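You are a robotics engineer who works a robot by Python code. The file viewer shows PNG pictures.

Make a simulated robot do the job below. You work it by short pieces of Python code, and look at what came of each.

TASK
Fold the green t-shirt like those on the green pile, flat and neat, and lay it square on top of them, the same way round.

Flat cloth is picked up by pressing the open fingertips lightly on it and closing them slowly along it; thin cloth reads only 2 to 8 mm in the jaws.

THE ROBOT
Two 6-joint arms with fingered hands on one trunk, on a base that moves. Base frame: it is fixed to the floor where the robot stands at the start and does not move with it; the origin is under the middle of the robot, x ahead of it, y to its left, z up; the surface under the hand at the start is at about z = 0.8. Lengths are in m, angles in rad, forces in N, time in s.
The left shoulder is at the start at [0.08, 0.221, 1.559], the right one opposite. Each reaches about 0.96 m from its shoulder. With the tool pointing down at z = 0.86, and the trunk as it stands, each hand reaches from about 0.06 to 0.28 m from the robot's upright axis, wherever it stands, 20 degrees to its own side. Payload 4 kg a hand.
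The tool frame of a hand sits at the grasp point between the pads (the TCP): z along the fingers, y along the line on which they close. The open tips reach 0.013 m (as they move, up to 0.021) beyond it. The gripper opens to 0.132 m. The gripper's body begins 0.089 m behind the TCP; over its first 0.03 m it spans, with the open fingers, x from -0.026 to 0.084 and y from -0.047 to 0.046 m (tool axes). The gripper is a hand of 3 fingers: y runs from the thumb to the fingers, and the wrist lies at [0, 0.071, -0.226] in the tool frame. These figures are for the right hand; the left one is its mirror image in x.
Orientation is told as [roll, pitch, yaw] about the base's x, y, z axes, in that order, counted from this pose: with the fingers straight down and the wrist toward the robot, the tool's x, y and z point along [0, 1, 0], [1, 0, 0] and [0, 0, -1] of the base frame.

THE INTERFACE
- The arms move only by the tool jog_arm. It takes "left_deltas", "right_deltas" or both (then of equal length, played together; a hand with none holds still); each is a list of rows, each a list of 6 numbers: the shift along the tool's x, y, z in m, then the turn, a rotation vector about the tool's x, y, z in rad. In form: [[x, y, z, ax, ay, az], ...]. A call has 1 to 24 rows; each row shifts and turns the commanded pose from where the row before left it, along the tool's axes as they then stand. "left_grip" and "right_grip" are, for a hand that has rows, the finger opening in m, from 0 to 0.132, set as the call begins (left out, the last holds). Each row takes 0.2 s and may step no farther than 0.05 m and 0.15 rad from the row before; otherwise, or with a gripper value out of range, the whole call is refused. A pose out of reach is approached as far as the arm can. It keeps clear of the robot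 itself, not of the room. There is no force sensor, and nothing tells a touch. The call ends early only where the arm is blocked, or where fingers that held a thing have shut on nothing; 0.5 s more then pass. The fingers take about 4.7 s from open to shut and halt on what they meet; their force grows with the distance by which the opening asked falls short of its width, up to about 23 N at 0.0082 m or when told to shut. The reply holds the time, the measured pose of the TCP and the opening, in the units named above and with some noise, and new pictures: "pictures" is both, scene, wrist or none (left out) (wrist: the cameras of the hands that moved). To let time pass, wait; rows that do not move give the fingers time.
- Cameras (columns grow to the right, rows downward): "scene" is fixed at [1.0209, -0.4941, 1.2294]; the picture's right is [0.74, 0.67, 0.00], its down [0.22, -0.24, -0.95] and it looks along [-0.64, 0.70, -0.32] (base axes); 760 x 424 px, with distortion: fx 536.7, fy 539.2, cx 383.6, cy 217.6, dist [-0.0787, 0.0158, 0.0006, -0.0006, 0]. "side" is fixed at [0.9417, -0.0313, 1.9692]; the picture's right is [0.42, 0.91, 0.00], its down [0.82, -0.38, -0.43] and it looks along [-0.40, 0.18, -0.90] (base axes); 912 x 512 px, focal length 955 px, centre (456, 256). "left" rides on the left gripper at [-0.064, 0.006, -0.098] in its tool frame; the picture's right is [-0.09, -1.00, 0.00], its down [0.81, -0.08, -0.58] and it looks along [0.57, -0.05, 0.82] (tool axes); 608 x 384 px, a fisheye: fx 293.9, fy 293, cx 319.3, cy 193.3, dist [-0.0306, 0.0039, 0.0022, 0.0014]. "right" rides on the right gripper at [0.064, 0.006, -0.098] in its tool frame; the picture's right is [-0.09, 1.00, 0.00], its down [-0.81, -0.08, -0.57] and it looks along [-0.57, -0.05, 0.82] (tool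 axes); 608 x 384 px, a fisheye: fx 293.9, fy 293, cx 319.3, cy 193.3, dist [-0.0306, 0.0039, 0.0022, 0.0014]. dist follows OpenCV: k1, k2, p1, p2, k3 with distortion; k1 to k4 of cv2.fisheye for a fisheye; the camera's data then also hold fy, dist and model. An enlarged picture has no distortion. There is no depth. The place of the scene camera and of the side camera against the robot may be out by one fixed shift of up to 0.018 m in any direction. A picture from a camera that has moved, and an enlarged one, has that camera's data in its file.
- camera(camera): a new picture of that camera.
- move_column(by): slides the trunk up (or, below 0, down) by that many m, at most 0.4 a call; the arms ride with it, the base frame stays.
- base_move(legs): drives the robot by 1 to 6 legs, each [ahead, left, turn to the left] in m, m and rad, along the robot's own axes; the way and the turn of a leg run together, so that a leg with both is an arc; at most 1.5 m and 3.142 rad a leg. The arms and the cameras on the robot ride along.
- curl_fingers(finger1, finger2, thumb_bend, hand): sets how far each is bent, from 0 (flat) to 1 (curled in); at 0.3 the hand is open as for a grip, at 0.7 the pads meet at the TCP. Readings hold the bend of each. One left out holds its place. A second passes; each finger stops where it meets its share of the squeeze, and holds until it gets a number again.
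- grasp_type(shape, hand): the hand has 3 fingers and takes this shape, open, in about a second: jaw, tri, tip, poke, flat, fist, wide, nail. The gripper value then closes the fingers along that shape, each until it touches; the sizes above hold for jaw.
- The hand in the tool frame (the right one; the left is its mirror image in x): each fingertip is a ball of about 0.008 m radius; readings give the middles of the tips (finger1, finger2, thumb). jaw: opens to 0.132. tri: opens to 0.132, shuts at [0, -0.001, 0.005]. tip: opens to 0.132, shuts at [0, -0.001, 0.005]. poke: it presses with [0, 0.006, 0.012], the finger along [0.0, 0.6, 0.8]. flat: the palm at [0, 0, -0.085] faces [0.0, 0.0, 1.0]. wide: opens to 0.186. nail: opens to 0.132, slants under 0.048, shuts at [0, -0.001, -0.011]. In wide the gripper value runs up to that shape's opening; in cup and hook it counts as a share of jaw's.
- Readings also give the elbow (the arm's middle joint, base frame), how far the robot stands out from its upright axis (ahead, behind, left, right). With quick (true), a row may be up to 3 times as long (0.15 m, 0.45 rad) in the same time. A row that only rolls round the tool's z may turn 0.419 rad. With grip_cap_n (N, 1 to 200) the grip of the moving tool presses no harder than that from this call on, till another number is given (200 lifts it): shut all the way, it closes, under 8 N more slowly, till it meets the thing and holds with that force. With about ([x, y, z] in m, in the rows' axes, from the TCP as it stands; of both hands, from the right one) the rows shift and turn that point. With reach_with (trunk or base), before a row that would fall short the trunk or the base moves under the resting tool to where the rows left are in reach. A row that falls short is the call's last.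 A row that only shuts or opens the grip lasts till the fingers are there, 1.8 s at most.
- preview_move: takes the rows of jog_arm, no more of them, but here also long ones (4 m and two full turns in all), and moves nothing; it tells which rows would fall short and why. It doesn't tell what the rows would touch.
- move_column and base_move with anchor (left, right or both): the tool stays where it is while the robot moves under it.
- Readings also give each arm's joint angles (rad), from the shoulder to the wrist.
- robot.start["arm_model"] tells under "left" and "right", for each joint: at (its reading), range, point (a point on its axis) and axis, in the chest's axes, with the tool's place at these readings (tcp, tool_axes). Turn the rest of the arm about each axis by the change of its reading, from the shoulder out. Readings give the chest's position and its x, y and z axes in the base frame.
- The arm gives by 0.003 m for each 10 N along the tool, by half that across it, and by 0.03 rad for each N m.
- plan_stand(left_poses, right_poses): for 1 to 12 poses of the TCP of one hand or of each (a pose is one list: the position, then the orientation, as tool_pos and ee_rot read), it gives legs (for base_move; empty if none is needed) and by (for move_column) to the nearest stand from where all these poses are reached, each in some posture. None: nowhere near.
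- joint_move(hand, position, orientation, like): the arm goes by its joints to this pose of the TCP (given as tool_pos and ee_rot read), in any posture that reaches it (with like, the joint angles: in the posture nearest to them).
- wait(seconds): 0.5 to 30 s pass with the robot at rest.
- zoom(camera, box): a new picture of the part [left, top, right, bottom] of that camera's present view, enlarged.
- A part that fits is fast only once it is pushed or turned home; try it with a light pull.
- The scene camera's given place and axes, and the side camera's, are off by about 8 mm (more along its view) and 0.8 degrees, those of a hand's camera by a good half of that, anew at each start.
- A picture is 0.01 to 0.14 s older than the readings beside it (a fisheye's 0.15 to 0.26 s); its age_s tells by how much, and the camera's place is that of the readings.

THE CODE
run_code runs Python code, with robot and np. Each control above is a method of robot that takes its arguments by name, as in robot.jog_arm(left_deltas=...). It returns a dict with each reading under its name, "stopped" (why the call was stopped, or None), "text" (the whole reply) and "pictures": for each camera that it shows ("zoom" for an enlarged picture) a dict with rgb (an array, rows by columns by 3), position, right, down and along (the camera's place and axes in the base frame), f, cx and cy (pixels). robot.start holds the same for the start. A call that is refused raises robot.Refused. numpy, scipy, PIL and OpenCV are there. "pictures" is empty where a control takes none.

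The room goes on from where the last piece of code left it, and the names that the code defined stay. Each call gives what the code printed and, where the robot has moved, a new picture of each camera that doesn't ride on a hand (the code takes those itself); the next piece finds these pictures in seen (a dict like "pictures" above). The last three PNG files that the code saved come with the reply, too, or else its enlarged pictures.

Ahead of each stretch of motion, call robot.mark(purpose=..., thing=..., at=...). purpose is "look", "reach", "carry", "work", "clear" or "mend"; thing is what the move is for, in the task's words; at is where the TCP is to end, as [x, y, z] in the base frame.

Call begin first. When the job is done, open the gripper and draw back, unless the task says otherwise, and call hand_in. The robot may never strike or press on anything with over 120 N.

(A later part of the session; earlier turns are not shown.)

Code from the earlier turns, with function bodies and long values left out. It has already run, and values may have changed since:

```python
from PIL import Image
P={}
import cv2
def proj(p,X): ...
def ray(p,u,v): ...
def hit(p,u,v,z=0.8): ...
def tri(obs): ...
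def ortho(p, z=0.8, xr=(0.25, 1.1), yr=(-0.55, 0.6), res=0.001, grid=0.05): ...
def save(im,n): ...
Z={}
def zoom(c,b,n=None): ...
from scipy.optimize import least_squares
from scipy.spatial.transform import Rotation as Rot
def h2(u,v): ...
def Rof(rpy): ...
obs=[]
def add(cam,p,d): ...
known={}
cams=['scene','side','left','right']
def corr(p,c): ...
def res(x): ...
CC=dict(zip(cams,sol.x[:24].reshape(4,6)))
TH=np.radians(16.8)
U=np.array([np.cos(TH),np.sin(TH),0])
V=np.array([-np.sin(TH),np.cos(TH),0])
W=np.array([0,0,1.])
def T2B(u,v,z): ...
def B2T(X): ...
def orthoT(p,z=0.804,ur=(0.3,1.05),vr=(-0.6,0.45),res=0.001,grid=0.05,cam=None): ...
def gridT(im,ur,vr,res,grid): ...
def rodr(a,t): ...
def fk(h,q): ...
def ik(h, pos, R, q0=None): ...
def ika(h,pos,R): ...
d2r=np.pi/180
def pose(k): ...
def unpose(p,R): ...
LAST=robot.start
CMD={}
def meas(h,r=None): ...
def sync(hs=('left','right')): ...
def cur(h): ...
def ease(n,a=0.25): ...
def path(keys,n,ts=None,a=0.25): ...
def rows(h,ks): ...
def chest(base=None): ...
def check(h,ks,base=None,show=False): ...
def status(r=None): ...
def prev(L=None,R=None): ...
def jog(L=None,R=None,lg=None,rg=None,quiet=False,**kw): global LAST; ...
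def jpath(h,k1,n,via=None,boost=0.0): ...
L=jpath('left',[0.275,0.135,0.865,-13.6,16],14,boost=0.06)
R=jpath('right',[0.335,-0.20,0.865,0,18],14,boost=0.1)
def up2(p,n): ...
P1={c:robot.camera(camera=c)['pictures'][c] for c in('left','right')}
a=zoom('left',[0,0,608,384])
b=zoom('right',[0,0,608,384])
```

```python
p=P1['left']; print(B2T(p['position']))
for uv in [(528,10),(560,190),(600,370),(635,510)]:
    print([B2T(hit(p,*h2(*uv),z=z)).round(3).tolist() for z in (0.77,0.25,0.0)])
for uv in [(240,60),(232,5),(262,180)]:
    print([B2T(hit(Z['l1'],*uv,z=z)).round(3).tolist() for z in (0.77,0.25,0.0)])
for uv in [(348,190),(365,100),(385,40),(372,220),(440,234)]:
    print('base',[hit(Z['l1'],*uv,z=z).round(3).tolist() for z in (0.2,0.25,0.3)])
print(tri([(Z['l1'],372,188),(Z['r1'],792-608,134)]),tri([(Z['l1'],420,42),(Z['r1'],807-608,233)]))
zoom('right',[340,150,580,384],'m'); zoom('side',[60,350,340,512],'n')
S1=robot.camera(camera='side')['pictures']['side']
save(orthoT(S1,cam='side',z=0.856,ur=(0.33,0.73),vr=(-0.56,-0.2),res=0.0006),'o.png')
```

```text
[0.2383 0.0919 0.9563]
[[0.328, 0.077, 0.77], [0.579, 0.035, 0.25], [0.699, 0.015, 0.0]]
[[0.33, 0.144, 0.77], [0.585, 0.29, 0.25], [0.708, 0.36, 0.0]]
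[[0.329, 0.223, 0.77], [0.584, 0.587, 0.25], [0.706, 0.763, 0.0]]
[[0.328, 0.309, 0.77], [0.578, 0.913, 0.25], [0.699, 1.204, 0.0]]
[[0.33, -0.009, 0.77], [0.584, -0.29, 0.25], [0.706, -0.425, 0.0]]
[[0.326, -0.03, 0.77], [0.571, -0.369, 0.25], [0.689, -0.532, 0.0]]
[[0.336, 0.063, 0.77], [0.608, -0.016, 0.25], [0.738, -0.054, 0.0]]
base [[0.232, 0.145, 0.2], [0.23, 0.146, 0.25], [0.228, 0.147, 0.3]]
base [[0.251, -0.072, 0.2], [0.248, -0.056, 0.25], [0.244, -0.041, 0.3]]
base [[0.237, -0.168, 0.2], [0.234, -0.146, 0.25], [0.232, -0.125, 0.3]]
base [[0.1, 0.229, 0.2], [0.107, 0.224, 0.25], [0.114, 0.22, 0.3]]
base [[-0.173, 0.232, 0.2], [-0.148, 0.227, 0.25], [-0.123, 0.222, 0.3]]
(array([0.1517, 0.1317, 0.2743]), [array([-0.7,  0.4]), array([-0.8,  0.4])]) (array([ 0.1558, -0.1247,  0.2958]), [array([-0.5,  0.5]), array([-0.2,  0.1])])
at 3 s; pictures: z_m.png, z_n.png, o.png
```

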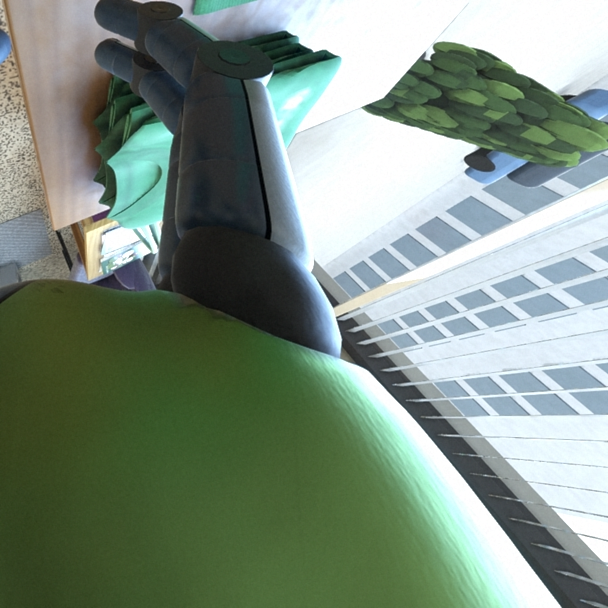

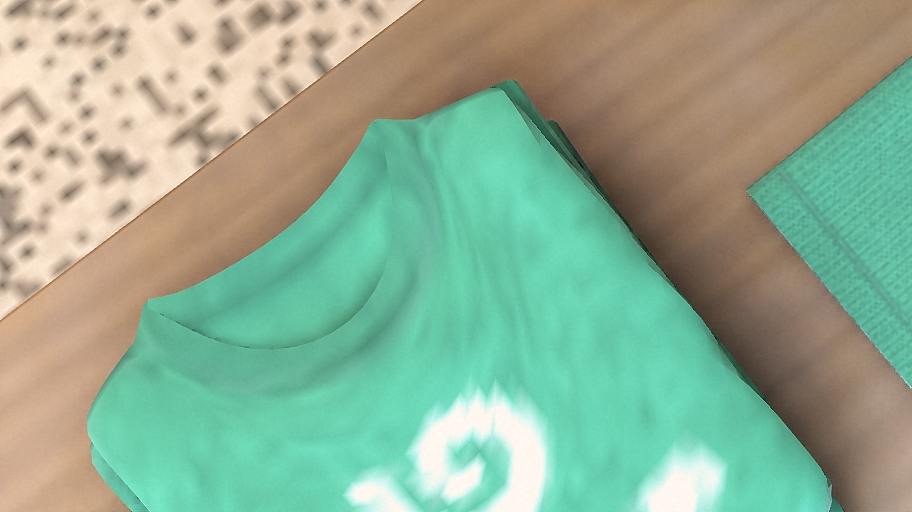

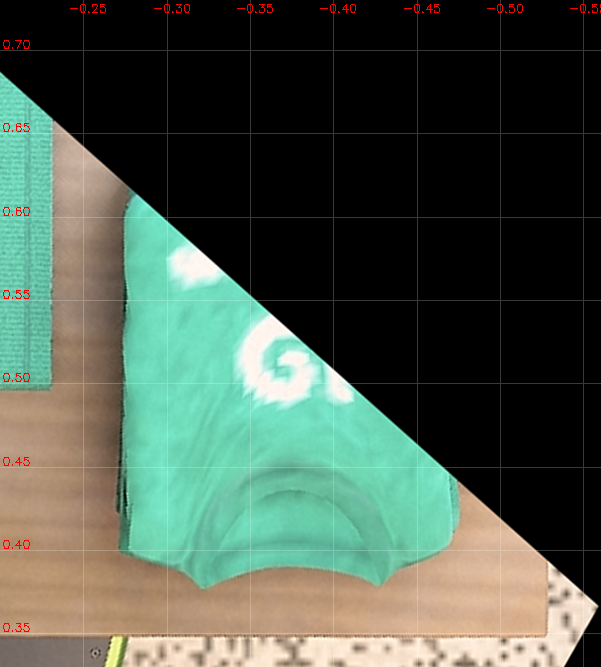

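```python
def base_to(u,v,hd=None,**kw):
    global LAST
    x,y,t=LAST['robot x, y, heading']; d=T2B(u,v,0)[:2]-[x,y]
    dt=0 if hd is None else TH+hd*d2r-t
    # leg as an arc: chord is turned by dt/2
    a=t+dt/2; s=1 if abs(dt)<1e-6 else (dt/2)/np.sin(dt/2)
    leg=[float(s*(d[0]*np.cos(a)+d[1]*np.sin(a))),float(s*(-d[0]*np.sin(a)+d[1]*np.cos(a))),float(dt)]
    print('leg',np.round(leg,3)); LAST=r=robot.base_move(legs=[leg],**kw)
    if r['stopped']: print(r['text'][:500])
    sync(); status(); return r
B1=(0.185,-0.02,-16.7,1.5586)
print(check('left',[[0.418,0.14,0.812,-13.6],[0.438,0.135,0.812,-13.6],[0.56,0.135,0.92,0,12],[0.683,0.135,0.828,13.6],[0.73,0.145,0.84,13.6]],B1))
print(check('right',[[0.508,-0.205,0.812,0],[0.56,-0.205,0.85,0],[0.60,-0.205,0.825,0],[0.645,-0.205,0.83,0]],B1))
robot.mark(purpose='reach',thing='near sleeve and hem corner of the green t-shirt',at=T2B(0.418,0.14,0.812).tolist())
r=base_to(0.185,-0.02)
P2={c:robot.camera(camera=c)['pictures'][c] for c in('left','right')}
up2(P2['left'],'l.png'); up2(P2['right'],'r.png')
```

```text
[0.13, 0.11, -0.06, 0.08, 0.1]
[0.08, -0.01, 0.16, -0.0]
leg [0.185 0.036 0.   ]
t 5.5 stopped None base [ 0.188 -0.019] -16.8 cz 1.5586
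  left [0.4606 0.1385 0.8648] [-13.6  15.9   0.1] err mm [0. 0. 0.] w 0.0391 tips [[0.027, 0.0041], [0.0267, 0.0044], [-0.029, 0.0039]] q [-0.056, -0.585, 0.0, 1.897, -0.012, -1.745, 0.129]
  right [ 0.5218 -0.1962  0.8654] [ 0.2 18.   0.2] err mm [0. 0. 0.] w 0.0397 tips [[0.0288, 0.0045], [0.0282, 0.005], [-0.0294, 0.0042]] q [-0.464, -0.136, 0.0, 1.585, 0.068, -1.826, 0.176]
at 6 s; pictures: scene, side, l.png, r.png
```

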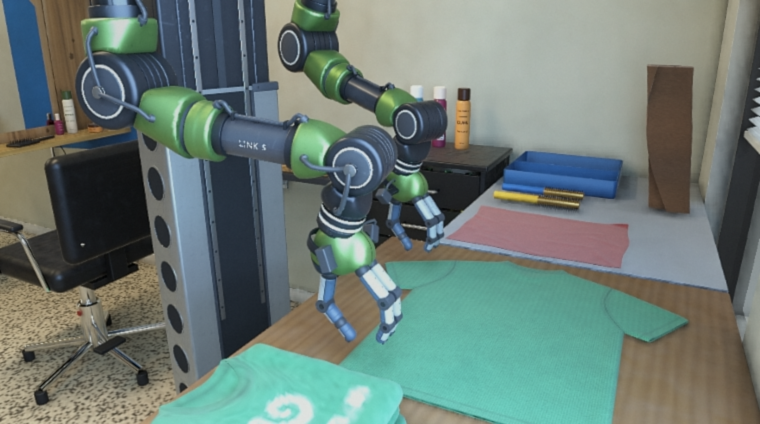

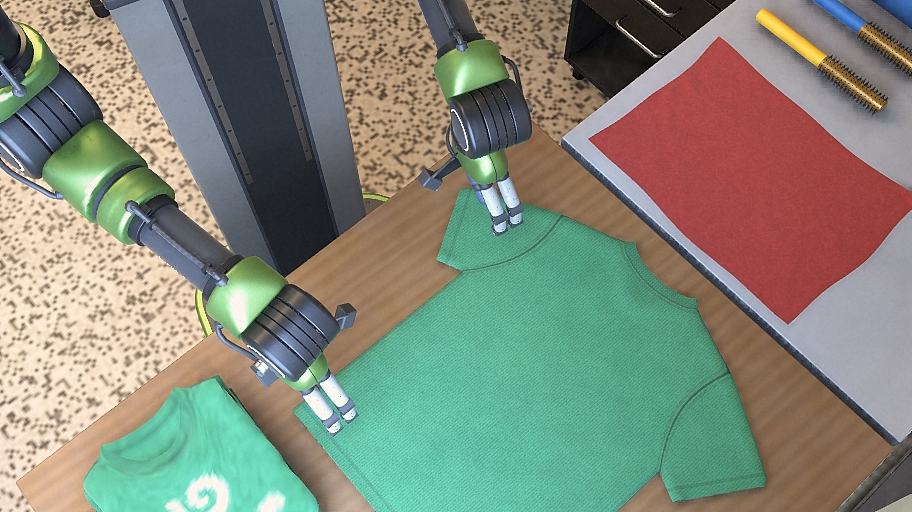

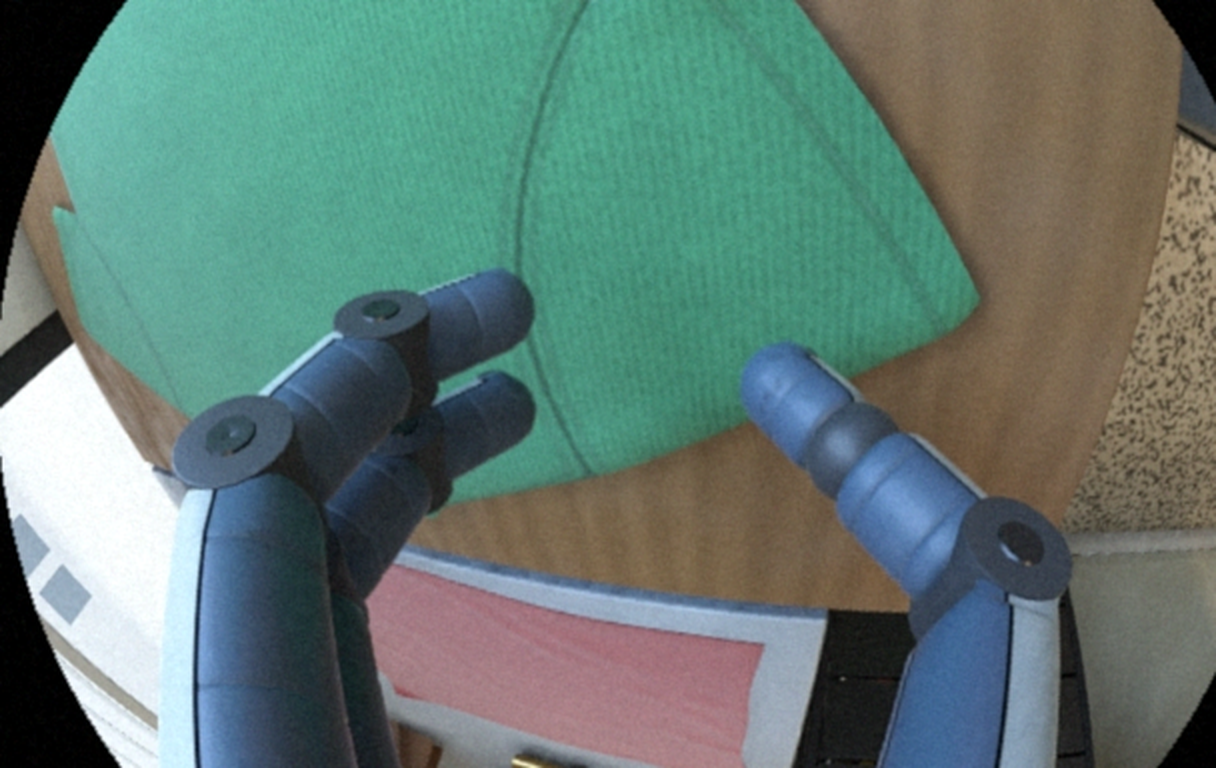

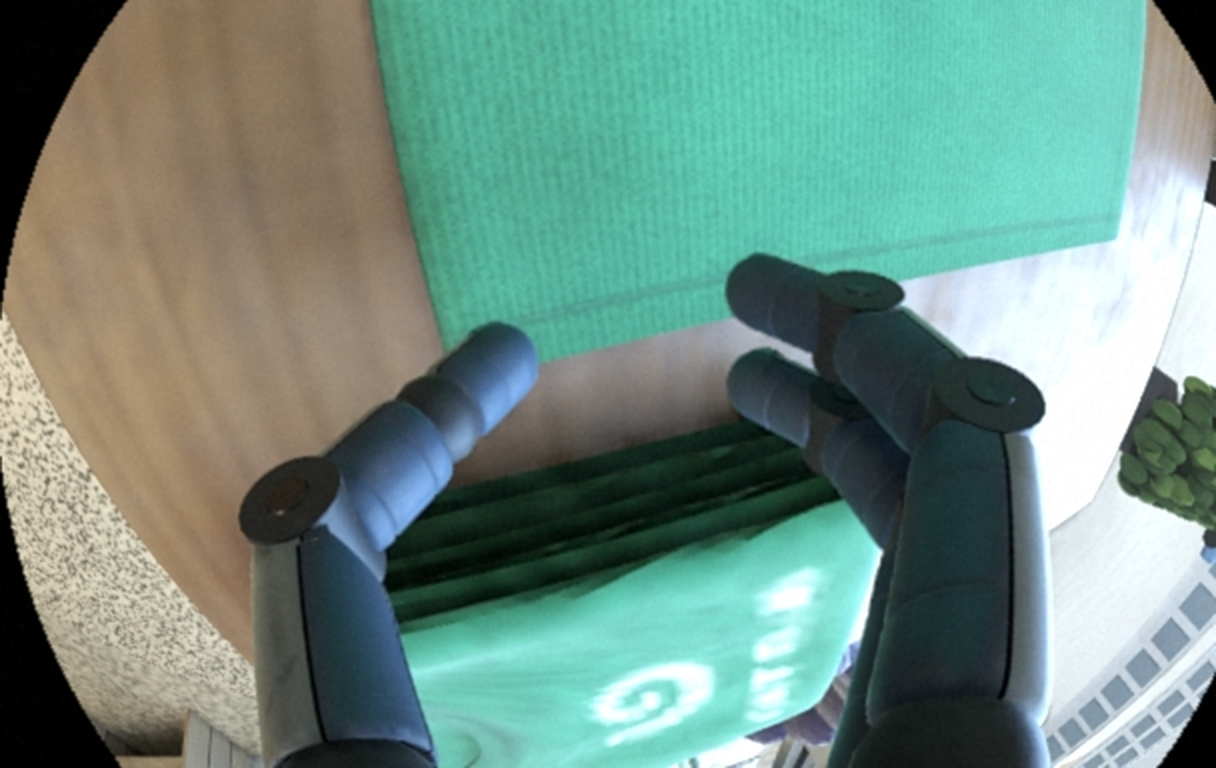

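```python
def corrH(p,c):
    # correction in the camera's own axes (rides with the tool)
    B=np.c_[p['right'],p['down'],p['along']]; q=dict(p); q['position']=p['position']+B@c[:3]
    Bn=B@Rot.from_rotvec(c[3:]).as_matrix(); q['right'],q['down'],q['along']=Bn.T
    return q
def cor(cam,p,C=None):
    C=C or CC
    return corrH(p,C[cam]) if cam in('left','right') else corr(p,C[cam])
add('left',P1['left'],{k:h2(*v) for k,v in dict(A=(391,262),B=(213,55),C=(185,108),T1=(621,568),R1=(558,741)).items()})
add('left',P2['left'],{k:h2(*v) for k,v in dict(A=(979,298),K=(594,475),R1=(763,644),F=(54,207)).items()})
add('right',P1['right'],{k:h2(*v) for k,v in dict(D=(924,302),D2=(1201,237),T2=(640,730)).items()})
add('right',P2['right'],{k:h2(*v) for k,v in dict(D2=(1116,239)).items()})
add('right',P['right'],{'T2':h2(453,519)})
add('side',S1,dict(T1=(515,104),T2=(16,483))); add('scene',Z['g'],dict(T1=(85,137)))
add('side',Z['n'],dict(p1=(377,120),p2=(149,299)))
for tag,rr,PP in (('2',LAST,P2),):
    for s,h in (('L','left'),('R','right')):
        for n,t in zip(('f1','f2','t'),rr[h+'_fingertips']): known[s+n+tag]=np.array(rr[h+'_tool_pos'])+Rof(rr[h+'_ee_rot'])@t
add('left',P2['left'],{k:h2(*v) for k,v in dict(Lt2=(782,384),Lf12=(492,309),Lf22=(497,409)).items()})
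add('right',P2['right'],{k:h2(*v) for k,v in dict(Rt2=(497,363),Rf12=(767,293),Rf22=(764,386)).items()})
names=sorted({o[2] for o in obs}-set(known))
X0=np.array([tri([(o[1],*o[3]) for o in obs if o[2]==n])[0] for n in names])
def res(x):
    C=dict(zip(cams,x[:24].reshape(4,6))); X=dict(zip(names,x[25:].reshape(-1,3))); X.update(known); r=[]
    for c,p,k,uv in obs:
        sig={'scene':2.0,'side':1.2,'left':1.3,'right':1.3}[c]*(2.0 if k in known or k in('sp','p3') else 1)
        r+=list((proj(cor(c,p,C),X[k])-uv)/sig)
    for c in cams:
        s=(0.008,0.012) if c in('scene','side') else (0.004,0.007)
        r+=list(C[c][:3]/s[0])+list(C[c][3:]/s[1])
    for k in list('ABCDEFGHIJK')+['D2']: r.append((X[k][2]-x[24])/0.0015)
    r.append((X['T1'][2]-X['T2'][2])/0.0005)
    return np.array(r)
sol=least_squares(res,np.r_[np.zeros(24),0.8,X0.ravel()],loss='soft_l1')
CC=dict(zip(cams,sol.x[:24].reshape(4,6))); XX=dict(zip(names,sol.x[25:].reshape(-1,3)))
print(CC); print('z',sol.x[24])
for k,v in XX.items(): print(k,B2T(v))
rr=res(sol.x)[:2*len(obs)].reshape(-1,2); print([(o[0],o[2],e.round(1).tolist()) for o,e in zip(obs,rr) if np.abs(e).max()>1.2])
def orthoT(p,z=0.804,ur=(0.3,1.05),vr=(-0.6,0.45),res=0.001,grid=0.05,cam=None):
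    if cam: p=cor(cam,p)
    us=np.arange(ur[1],ur[0],-res); vs=np.arange(vr[1],vr[0],-res)
    Ug,Vg=np.meshgrid(us,vs,indexing='ij')
    uv=proj(p,Ug[...,None]*U+Vg[...,None]*V+z*W).astype(np.float32)
    im=cv2.remap(np.ascontiguousarray(p['rgb']),uv[...,0],uv[...,1],cv2.INTER_CUBIC)
    if grid: im=gridT(im,ur,vr,res,grid)
    return im
```

```text
{'scene': array([-0.0107,  0.0031,  0.0143, -0.001 ,  0.0044,  0.011 ]), 'side': array([-0.0011,  0.0004,  0.0168, -0.006 ,  0.0059, -0.0043]), 'left': array([ 0.0017, -0.0028,  0.0074,  0.001 , -0.002 ,  0.0063]), 'right': array([ 0.0007,  0.0016, -0.0034, -0.0031,  0.0043, -0.0011])}
z 0.8033133010060246
A [0.3811 0.151  0.8032]
B [0.4423 0.0514 0.8045]
C [0.4779 0.0657 0.803 ]
D [ 0.4794 -0.2267  0.8025]
D2 [ 0.8433 -0.2297  0.8033]
E [0.8465 0.0642 0.8033]
F [0.8825 0.0489 0.8051]
G [0.9441 0.1486 0.8032]
H [0.7196 0.2727 0.8031]
I [0.6064 0.2734 0.8029]
J [0.8177 0.2272 0.8029]
K [0.5087 0.2271 0.8034]
R1 [0.4406 0.3524 0.7978]
R2 [0.4451 0.6295 0.8004]
R3 [0.8255 0.3362 0.8016]
T1 [0.3247 0.309  0.7995]
T2 [ 0.3223 -0.5392  0.7994]
p1 [ 0.3754 -0.3221  0.851 ]
p2 [ 0.3786 -0.427   0.854 ]
p3 [ 0.4013 -0.278   0.8597]
sp [ 0.5107 -0.3737  0.8563]
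[('side', 'R1', [1.1, -1.5]), ('left', 'B', [-1.3, 0.1]), ('right', 'p2', [-3.5, -3.5]), ('right', 'p3', [-0.3, 2.4]), ('right', 'sp', [-0.4, 2.3]), ('side', 'p3', [1.3, 0.1]), ('left', 'R1', [-40.1, -63.2]), ('left', 'R1', [3.2, 0.5]), ('side', 'p1', [-2.2, 0.1])]
at 6 s; pictures: none, as the robot has not moved
```

```python
L=path([cur('left'),[0.423,0.1415,0.826,-13.6,1.5],[0.419,0.142,0.8135,-13.6,0]],9,ts=[0,0.7,1],a=0.4)
R=path([cur('right'),[0.510,-0.205,0.826,0,2],[0.509,-0.206,0.8135,0,0]],9,ts=[0,0.7,1],a=0.4)
print(check('left',L),check('right',R))
t=robot.preview_move(left_deltas=rows('left',L),right_deltas=rows('right',R))['text']; print(t)
def hands(n='lr.png',box=(130,60,530,320)):
    global PH
    PH={c:robot.camera(camera=c)['pictures'][c] for c in('left','right')}
    ims=[np.array(Image.fromarray(PH[c]['rgb'][box[1]:box[3],box[0]:box[2]]).resize((int((box[2]-box[0])*1.8),int((box[3]-box[1])*1.8)),Image.LANCZOS)) for c in('left','right')]
    save(np.hstack(ims),n)
if t.startswith('every'):
    r=jog(L,R); hands()
```

```text
[0.24, 0.21, 0.17, 0.14, 0.12, 0.12, 0.12, 0.13, 0.13] [0.16, 0.13, 0.09, 0.07, 0.06, 0.06, 0.06, 0.07, 0.08]
every row is in reach
left fingertips at the last pose, as now bent (base frame): [[0.386, 0.246, 0.809], [0.385, 0.27, 0.809], [0.33, 0.255, 0.81]]
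right fingertips at the last pose, as now bent (base frame): [[0.569, -0.031, 0.81], [0.575, -0.054, 0.81], [0.517, -0.059, 0.81]]
t 7.7 stopped None base [ 0.188 -0.019] -16.8 cz 1.5589
  left [0.419  0.1415 0.8159] [-13.6   0.4   0. ] err mm [-0.  -0.5  2.4] w 0.0395 tips [[0.028, 0.0052], [0.0277, 0.005], [-0.029, 0.0039]] q [0.009, -0.469, 0.0, 1.649, 0.026, -1.871, 0.042]
  right [ 0.5087 -0.2057  0.8161] [0.2 0.2 0. ] err mm [-0.3  0.3  2.6] w 0.0401 tips [[0.0288, 0.0045], [0.0282, 0.005], [-0.0294, 0.0042]] q [-0.412, 0.084, 0.0, 1.159, 0.082, -1.932, 0.122]
at 9 s; pictures: scene, side, lr.png
```

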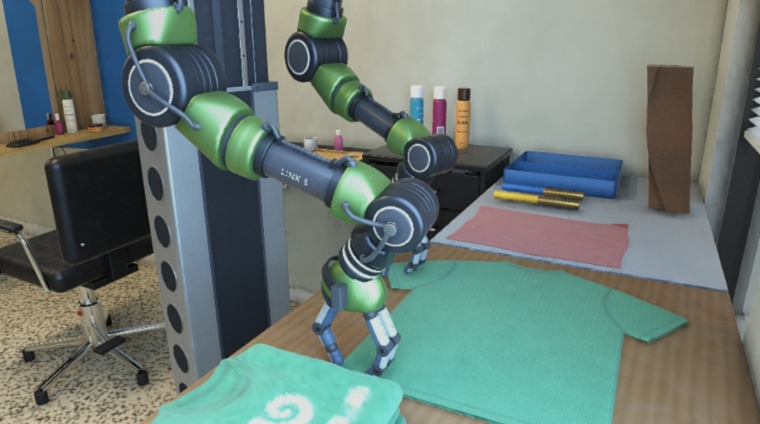

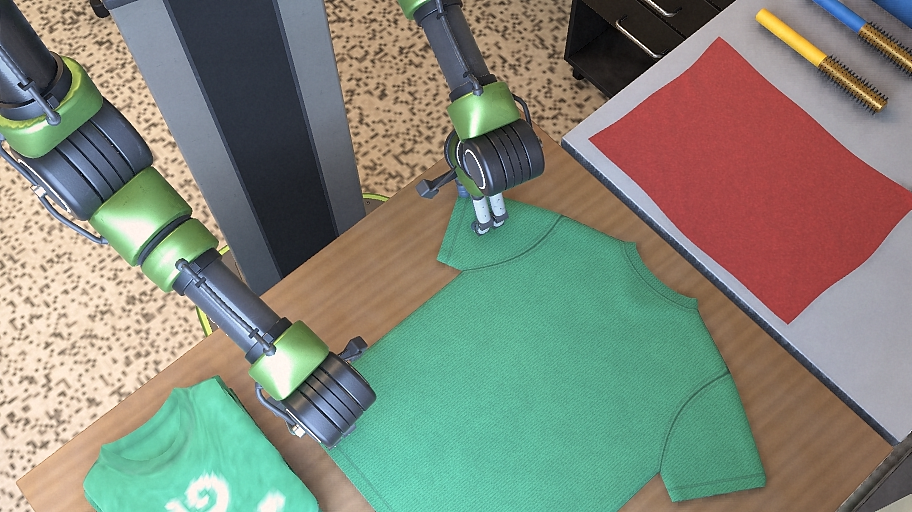

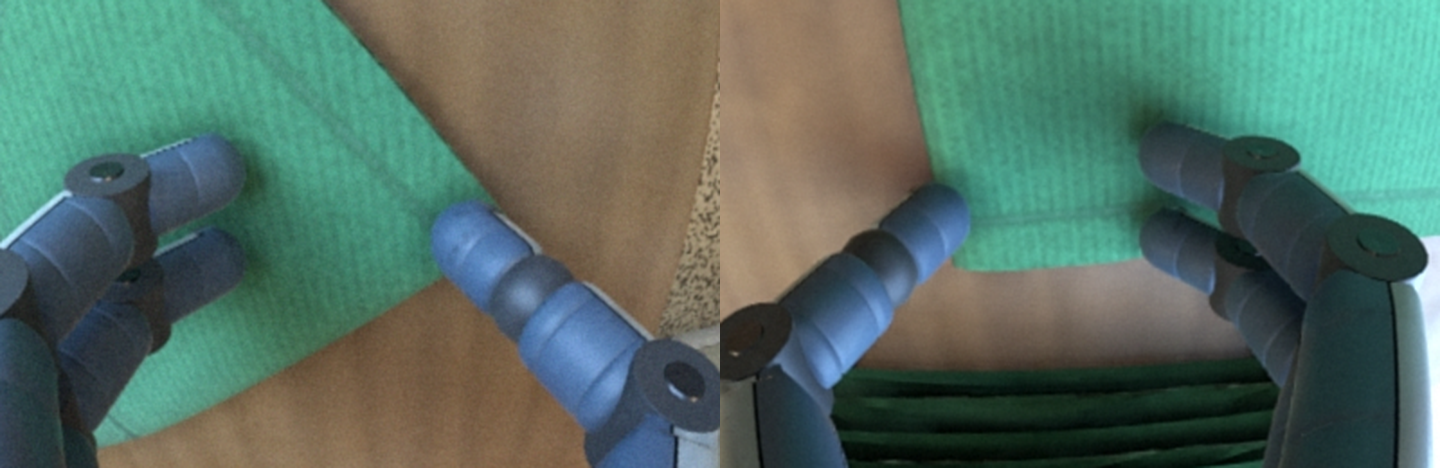

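```python
r=robot.camera(camera='scene'); print([k for k in r.keys()]); print(r['text'][:700])
zoom('scene',[290,310,420,390],'a'); zoom('scene',[370,225,460,295],'b')
```

```text
['stopped', 'text', 'taken', 'pictures']
taken
at 9 s; pictures: z_a.png, z_b.png
```

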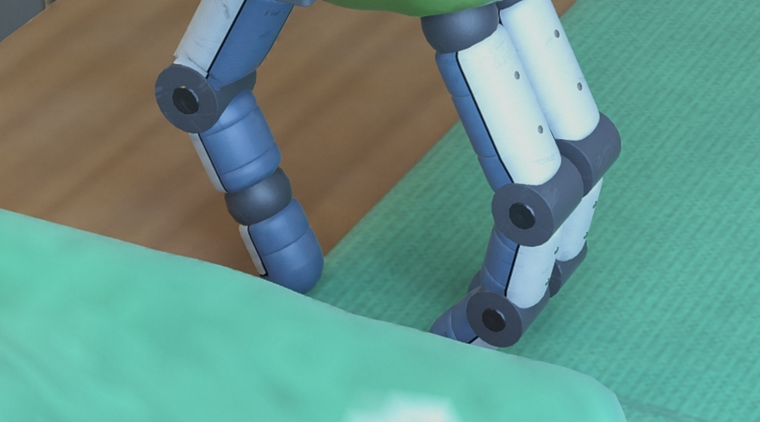

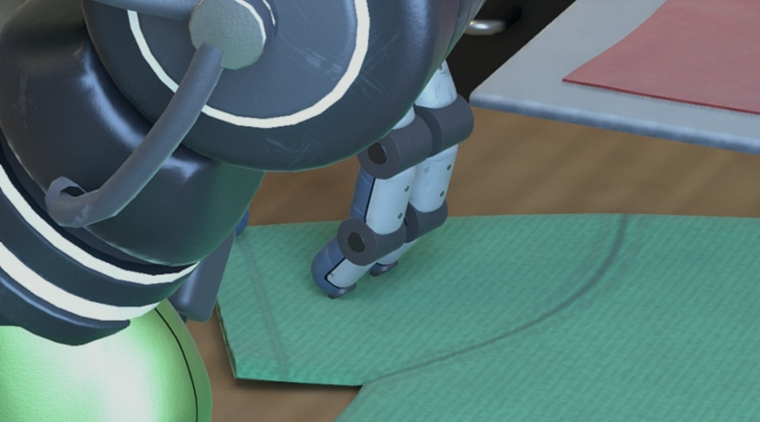

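```python
def tcp_from_cam(h,n=5):
    out=[]
    for i in range(n):
        p=robot.camera(camera=h)['pictures'][h]; R=CMD[h][1]
        out.append(B2T(p['position']-R@np.array([-0.064 if h=='left' else 0.064,0.006,-0.098])))
    return np.mean(out,0),np.std(out,0)
for h in('left','right'): print(h,tcp_from_cam(h),cur(h))
print(P['left']['position']-meas('left',robot.start)[0],P['right']['position']-meas('right',robot.start)[0])
```

```text
left (array([0.4189, 0.1415, 0.8152]), array([0., 0., 0.])) [  0.419    0.142    0.8135 -13.6     -0.       0.    ]
right (array([ 0.5084, -0.2055,  0.8152]), array([0., 0., 0.])) [ 0.509  -0.206   0.8135  0.     -0.      0.    ]
[ 0.0068 -0.0635  0.0973] [0.0063 0.0643 0.0974]
at 9 s; pictures: none, as the robot has not moved
```

```python
def sweep(h,d,n=7,extra=2,dz=0.0):
    k=cur(h); y=B2T(CMD[h][1][:,1]); y[2]=0; y/=np.linalg.norm(y); out=[]
    for i in range(n+extra):
        s=min(1,(i+1)/n); kk=k.copy(); kk[:3]+=y*d*s; kk[2]+=dz*s; out.append(kk)
    return np.array(out)
robot.mark(purpose='reach',thing='pinch the near sleeve and hem corner of the green t-shirt',at=T2B(0.436,0.138,0.814).tolist())
r=jog(sweep('left',0.017,6,3,0.0005),sweep('right',0.017,6,3,0.0005),lg=0,rg=0); hands()
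zoom('scene',[290,310,420,390],'a'); zoom('scene',[370,225,460,295],'b')
```

```text
t 11.1 stopped None base [ 0.188 -0.019] -16.8 cz 1.5585
  left [0.4345 0.1385 0.8147] [-13.6   0.2   0.1] err mm [-1.   0.5  0.7] w 0.008 tips [[-0.0028, 0.0023], [-0.0036, 0.0027], [-0.0144, 0.0007]] q [0.017, -0.429, 0.0, 1.625, 0.021, -1.888, 0.033]
  right [ 0.5256 -0.2058  0.8165] [0.3 0.1 0.1] err mm [-0.4  0.2  2.5] w 0.0 tips [[0.009, 0.005], [0.0089, 0.005], [-0.0068, 0.0048]] q [-0.407, 0.133, 0.0, 1.1, 0.079, -1.923, 0.115]
at 14 s; pictures: scene, side, lr.png, z_a.png, z_b.png
```

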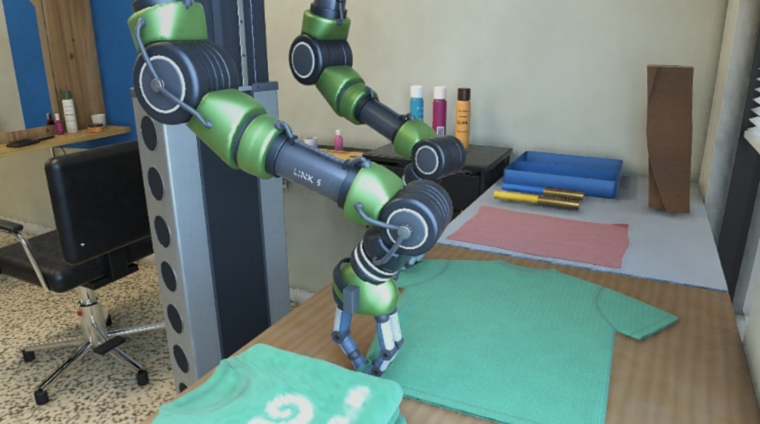

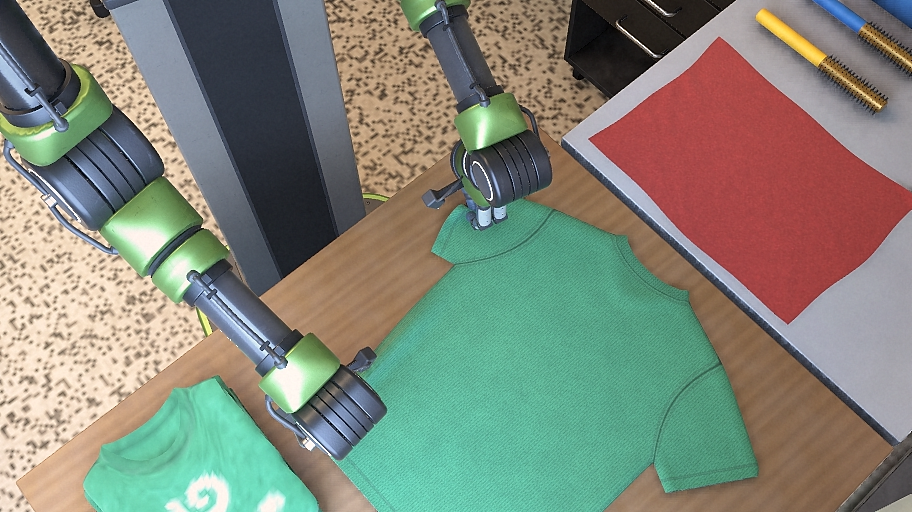

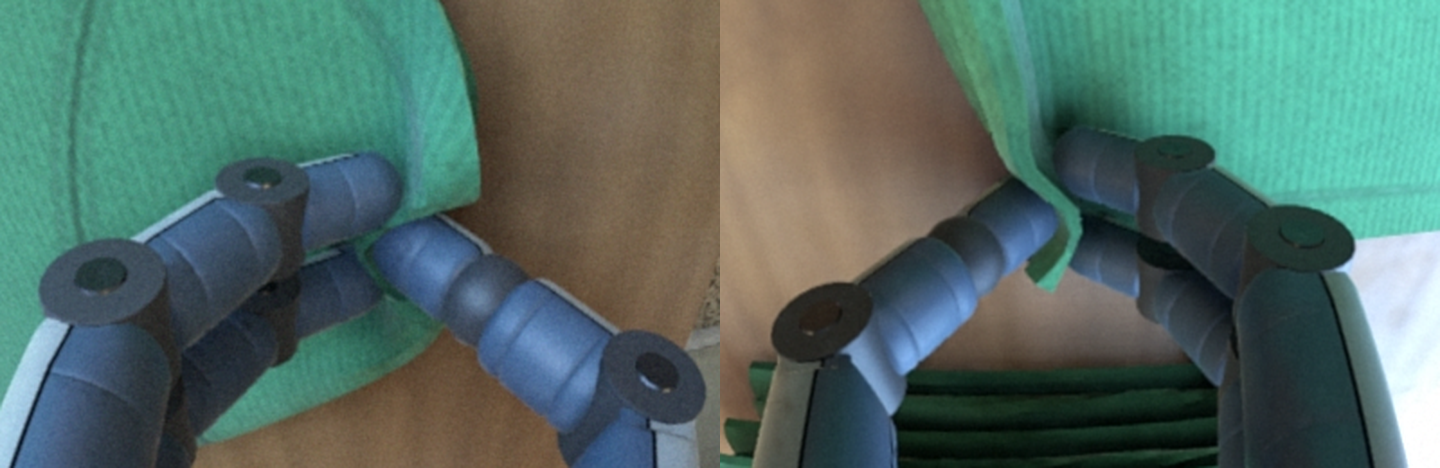

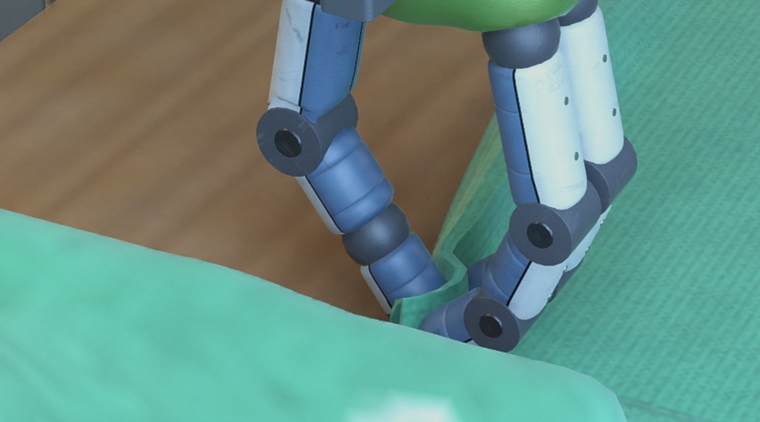

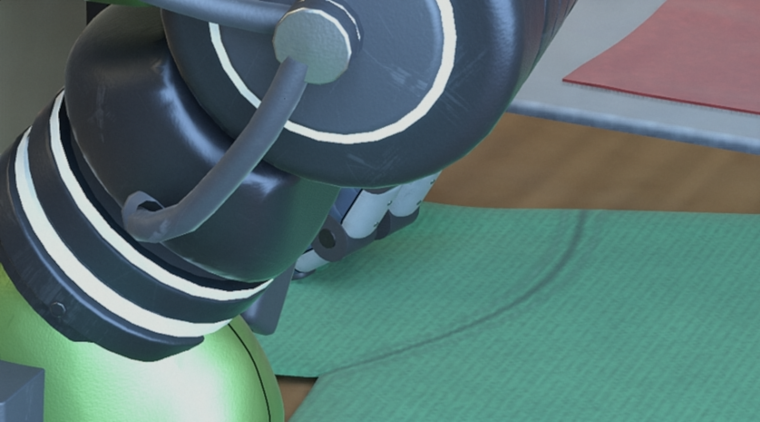

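```python
def top(n='o.png',z=0.803,ur=(0.33,1.0),vr=(-0.3,0.33),res=0.0008,cam='side'):
    p=robot.camera(camera=cam)['pictures'][cam]; im=orthoT(p,cam=cam,z=z,ur=ur,vr=vr,res=res)
    if n: save(im,n)
    return im
save(np.hstack([top(None),top(None,cam='scene')]),'o.png')
a=zoom('left',[270,110,430,270]); b=zoom('right',[230,100,390,260]); save(np.hstack([a['rgb'],b['rgb']]),'lr.png')
```

```text
at 14 s; pictures: o.png, lr.png
```

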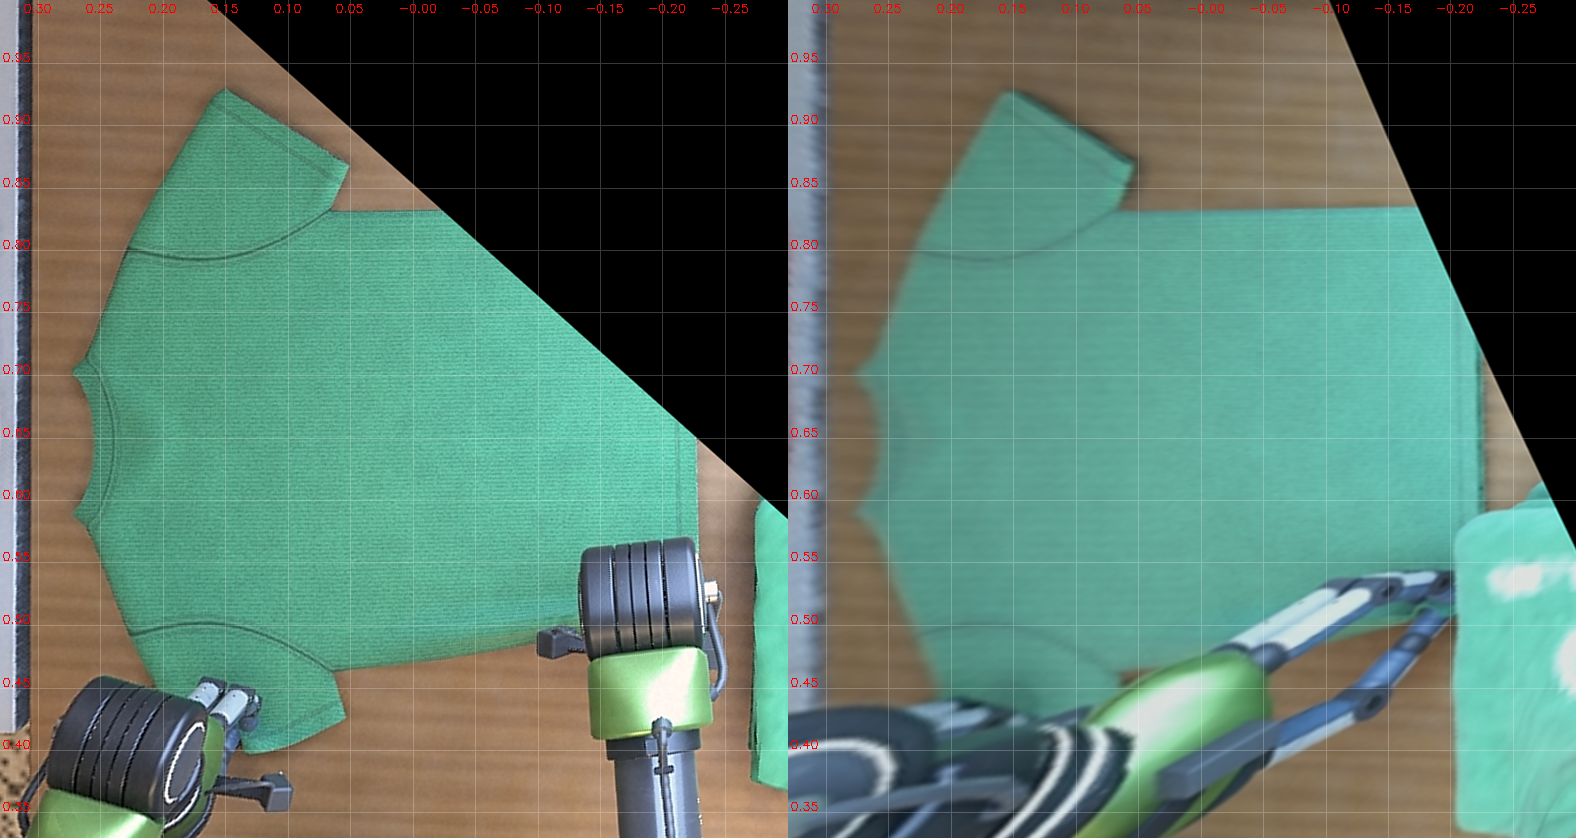

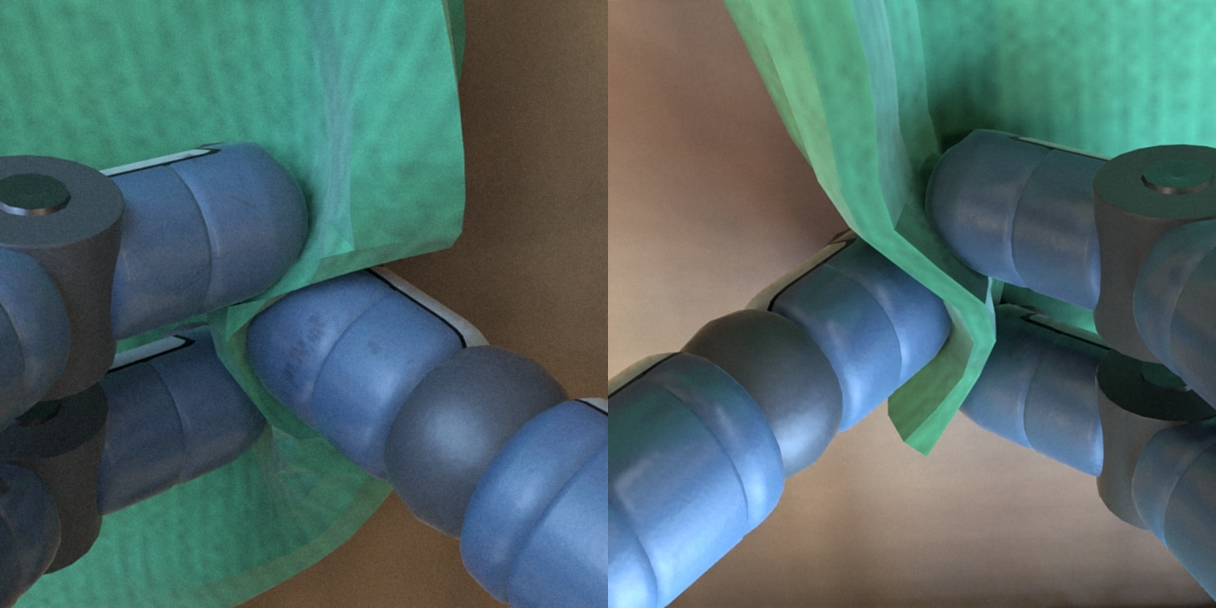

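```python
def arc(h,end,H,n,lean_pk=0,lean_pk2=0):
    k0=cur(h); k1=np.array(list(end)+[0]*(6-len(end)),float); out=[]
    for s in ease(n,0.3):
        th=np.pi*s; c=(1-np.cos(th))/2; c=0.8*c+0.2*s
        k=k0+(k1-k0)*c; k[2]+=H*np.sin(th); k[4]+=lean_pk*np.sin(th); k[5]+=lean_pk2*np.sin(th); out.append(k)
    return np.array(out)
L=arc('left',[0.673,0.144,0.828,13.6,0],0.085,18,lean_pk=15)
R=arc('right',[0.580,-0.205,0.828,0,0],0.024,18,lean_pk=5)
print(check('left',L),check('right',R))
t=robot.preview_move(left_deltas=rows('left',L),right_deltas=rows('right',R))['text']; print(t)
if t.startswith('every'):
    robot.mark(purpose='work',thing='fold the near side of the green t-shirt in',at=pose(L[-1])[0].tolist())
    r=jog(L,R); hands(box=(60,0,560,330)); save(np.hstack([top(None),top(None,cam='scene')]),'o.png')
```

```text
[0.11, 0.11, 0.11, 0.11, 0.1, 0.09, 0.08, 0.06, 0.04, 0.02, 0.01, 0.0, 0.0, 0.01, 0.03, 0.05, 0.07, 0.07] [0.09, 0.08, 0.08, 0.07, 0.07, 0.06, 0.06, 0.06, 0.05, 0.05, 0.06, 0.06, 0.07, 0.07, 0.08, 0.09, 0.1, 0.1]
every row is in reach
left fingertips at the last pose, as now bent (base frame): [[0.604, 0.319, 0.827], [0.592, 0.341, 0.827], [0.588, 0.324, 0.828]]
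right fingertips at the last pose, as now bent (base frame): [[0.617, -0.015, 0.824], [0.624, -0.038, 0.824], [0.606, -0.031, 0.825]]
t 18.3 stopped None base [ 0.187 -0.019] -16.8 cz 1.5586
  left [0.6717 0.1441 0.8291] [13.8 -0.   0. ] err mm [-1.3  0.1  1.1] w 0.0076 tips [[-0.0045, 0.0023], [-0.0036, 0.0027], [-0.0144, 0.0007]] q [0.265, 0.161, 0.0, 1.107, 0.182, -1.939, 0.271]
  right [ 0.5786 -0.2049  0.8295] [-0.1 -0.  -0.2] err mm [-1.4  0.1  1.5] w 0.0 tips [[0.0074, 0.0038], [0.0079, 0.0045], [-0.0062, 0.0041]] q [-0.396, 0.283, 0.0, 0.939, 0.072, -1.913, 0.112]
at 22 s; pictures: scene, side, lr.png, o.png
```

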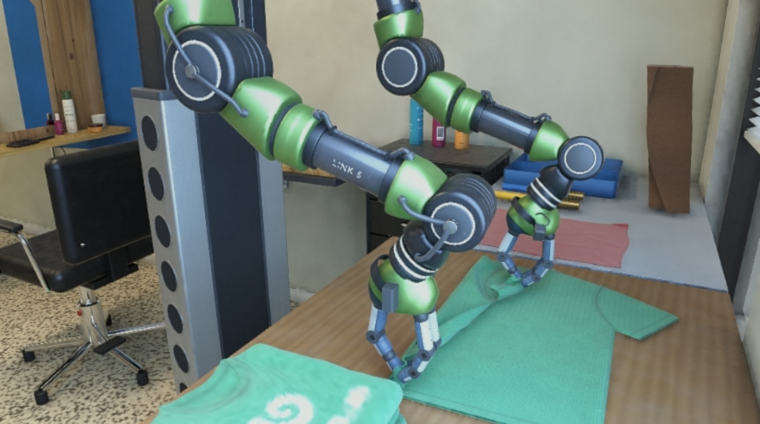

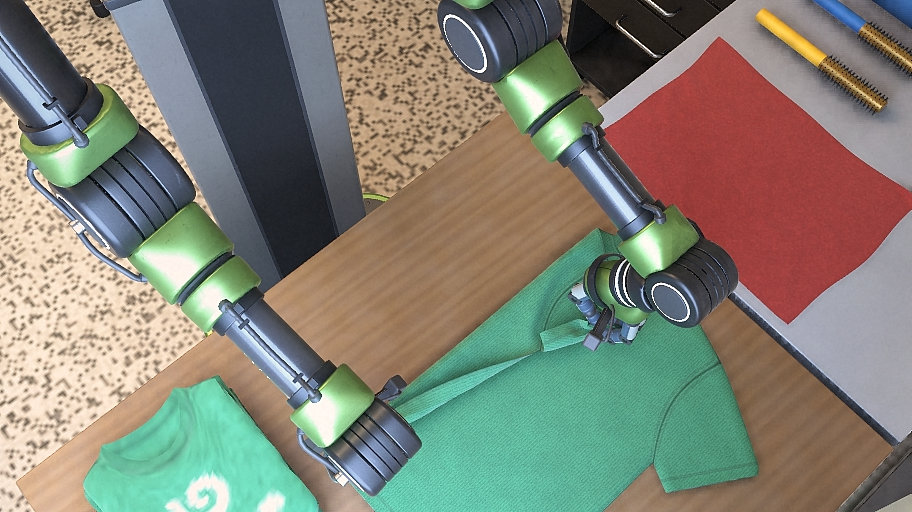

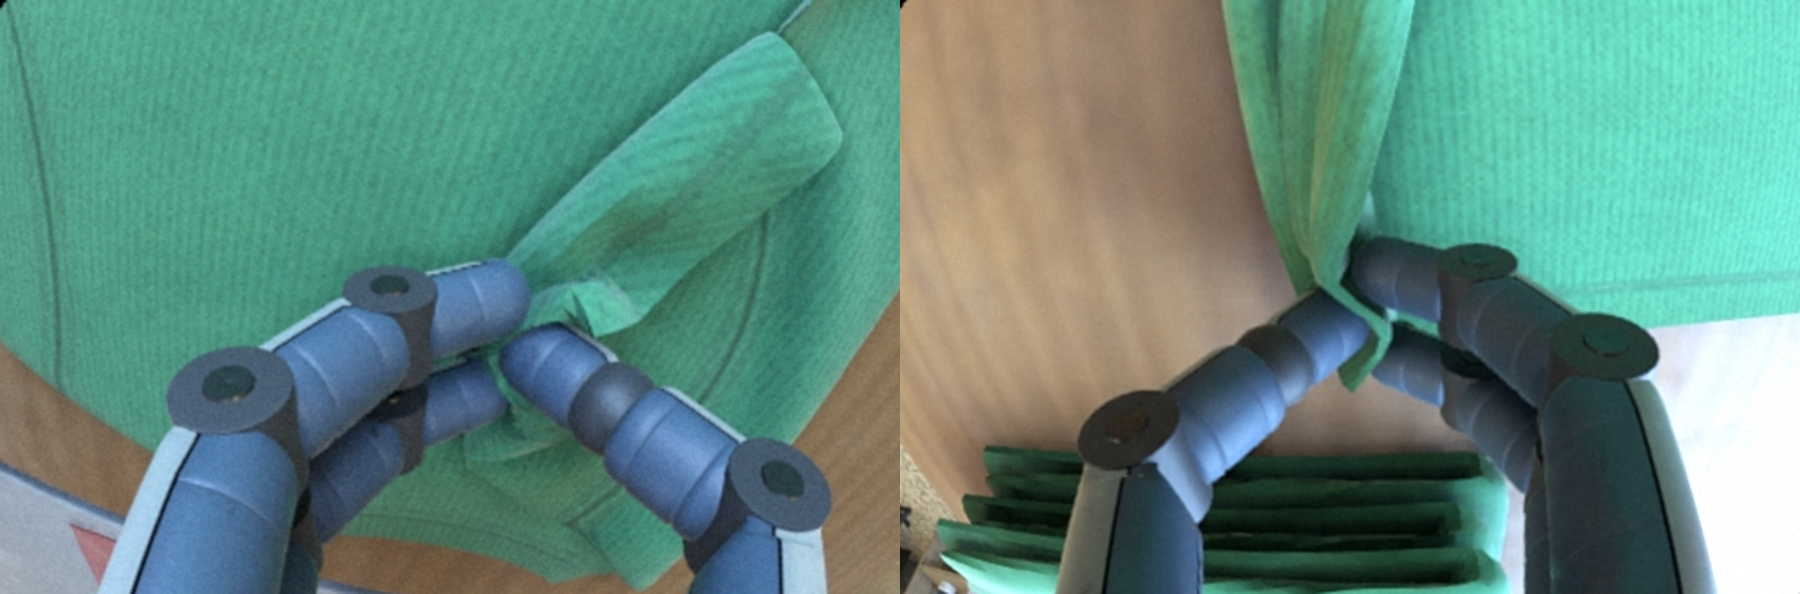

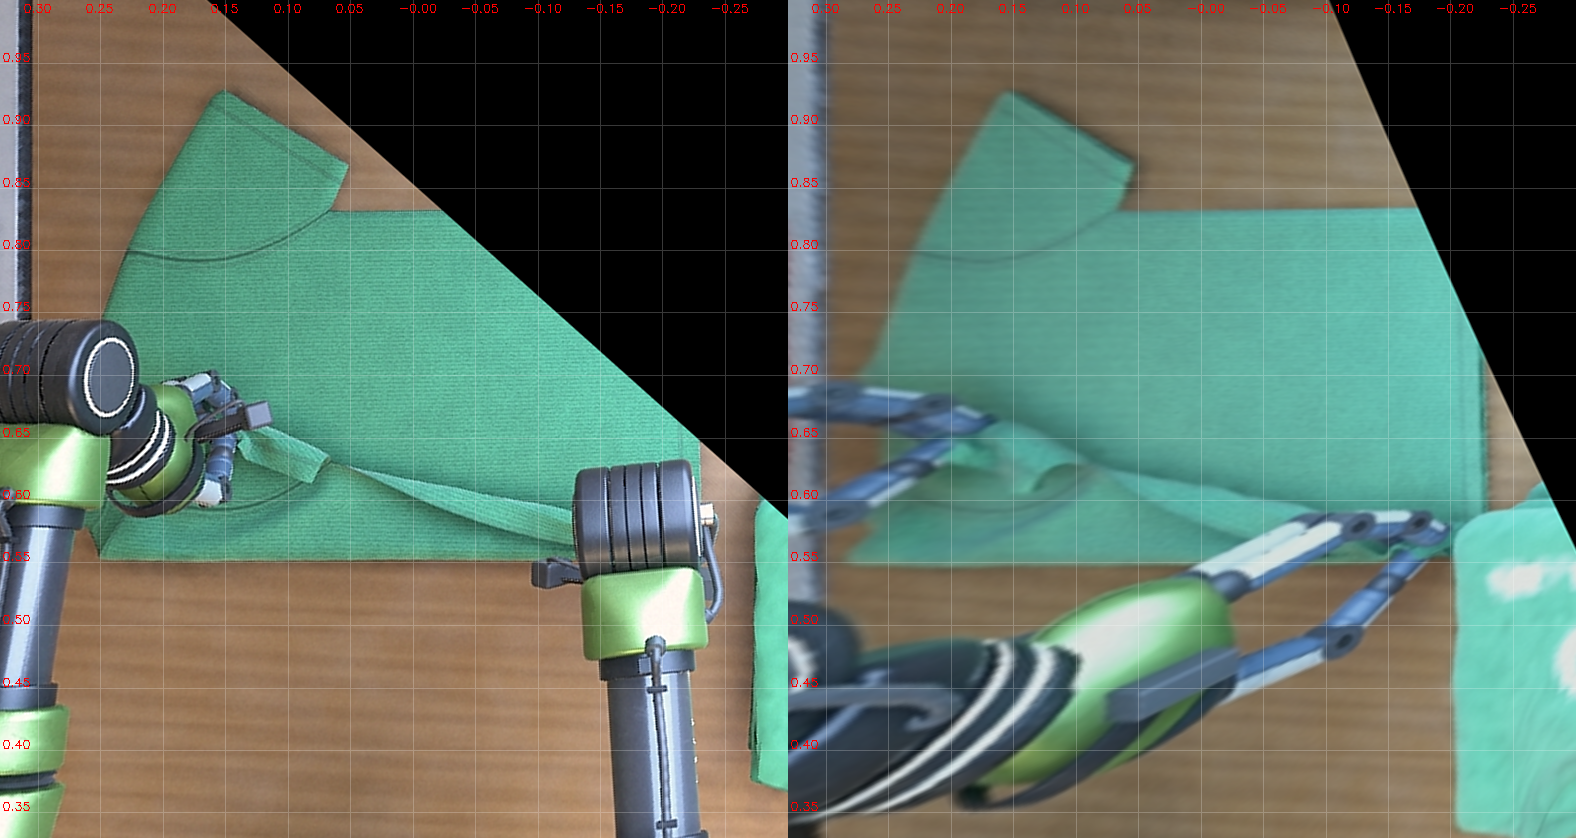

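```python
L=path([cur('left'),[0.705,0.146,0.830,10,0]],8,a=0.3)
R=path([cur('right'),[0.612,-0.205,0.829,0,0]],8,a=0.3)
print(check('left',L),check('right',R))
t=robot.preview_move(left_deltas=rows('left',L),right_deltas=rows('right',R))['text']; print(t)
if t.startswith('every'):
    robot.mark(purpose='work',thing='let go of the near side of the green t-shirt and unroll its edge',at=pose(L[-1])[0].tolist())
    r=jog(L,R,lg=0.04,rg=0.04); hands(box=(60,0,560,330)); save(np.hstack([top(None),top(None,cam='scene')]),'o.png')
```

```text
[0.07, 0.07, 0.08, 0.08, 0.08, 0.09, 0.09, 0.09] [0.1, 0.11, 0.12, 0.13, 0.14, 0.15, 0.16, 0.17]
every row is in reach
left fingertips at the last pose, as now bent (base frame): [[0.633, 0.33, 0.829], [0.623, 0.352, 0.829], [0.618, 0.336, 0.83]]
right fingertips at the last pose, as now bent (base frame): [[0.647, -0.006, 0.827], [0.654, -0.029, 0.827], [0.638, -0.021, 0.827]]
t 27.5 stopped None base [ 0.187 -0.019] -16.8 cz 1.5586
  left [0.7032 0.146  0.8308] [10.3 -0.1 -0. ] err mm [-1.8 -0.   0.8] w 0.0388 tips [[0.0281, 0.0051], [0.0284, 0.0045], [-0.0298, 0.0042]] q [0.262, 0.265, 0.0, 0.969, 0.141, -1.918, 0.206]
  right [ 0.6102 -0.2046  0.8302] [-0.1 -0.  -0.2] err mm [-1.8  0.4  1.2] w 0.041 tips [[0.0276, 0.005], [0.0275, 0.0048], [-0.0286, 0.0036]] q [-0.391, 0.403, 0.0, 0.756, 0.066, -1.852, 0.101]
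at 28 s; pictures: scene, side, lr.png, o.png
```

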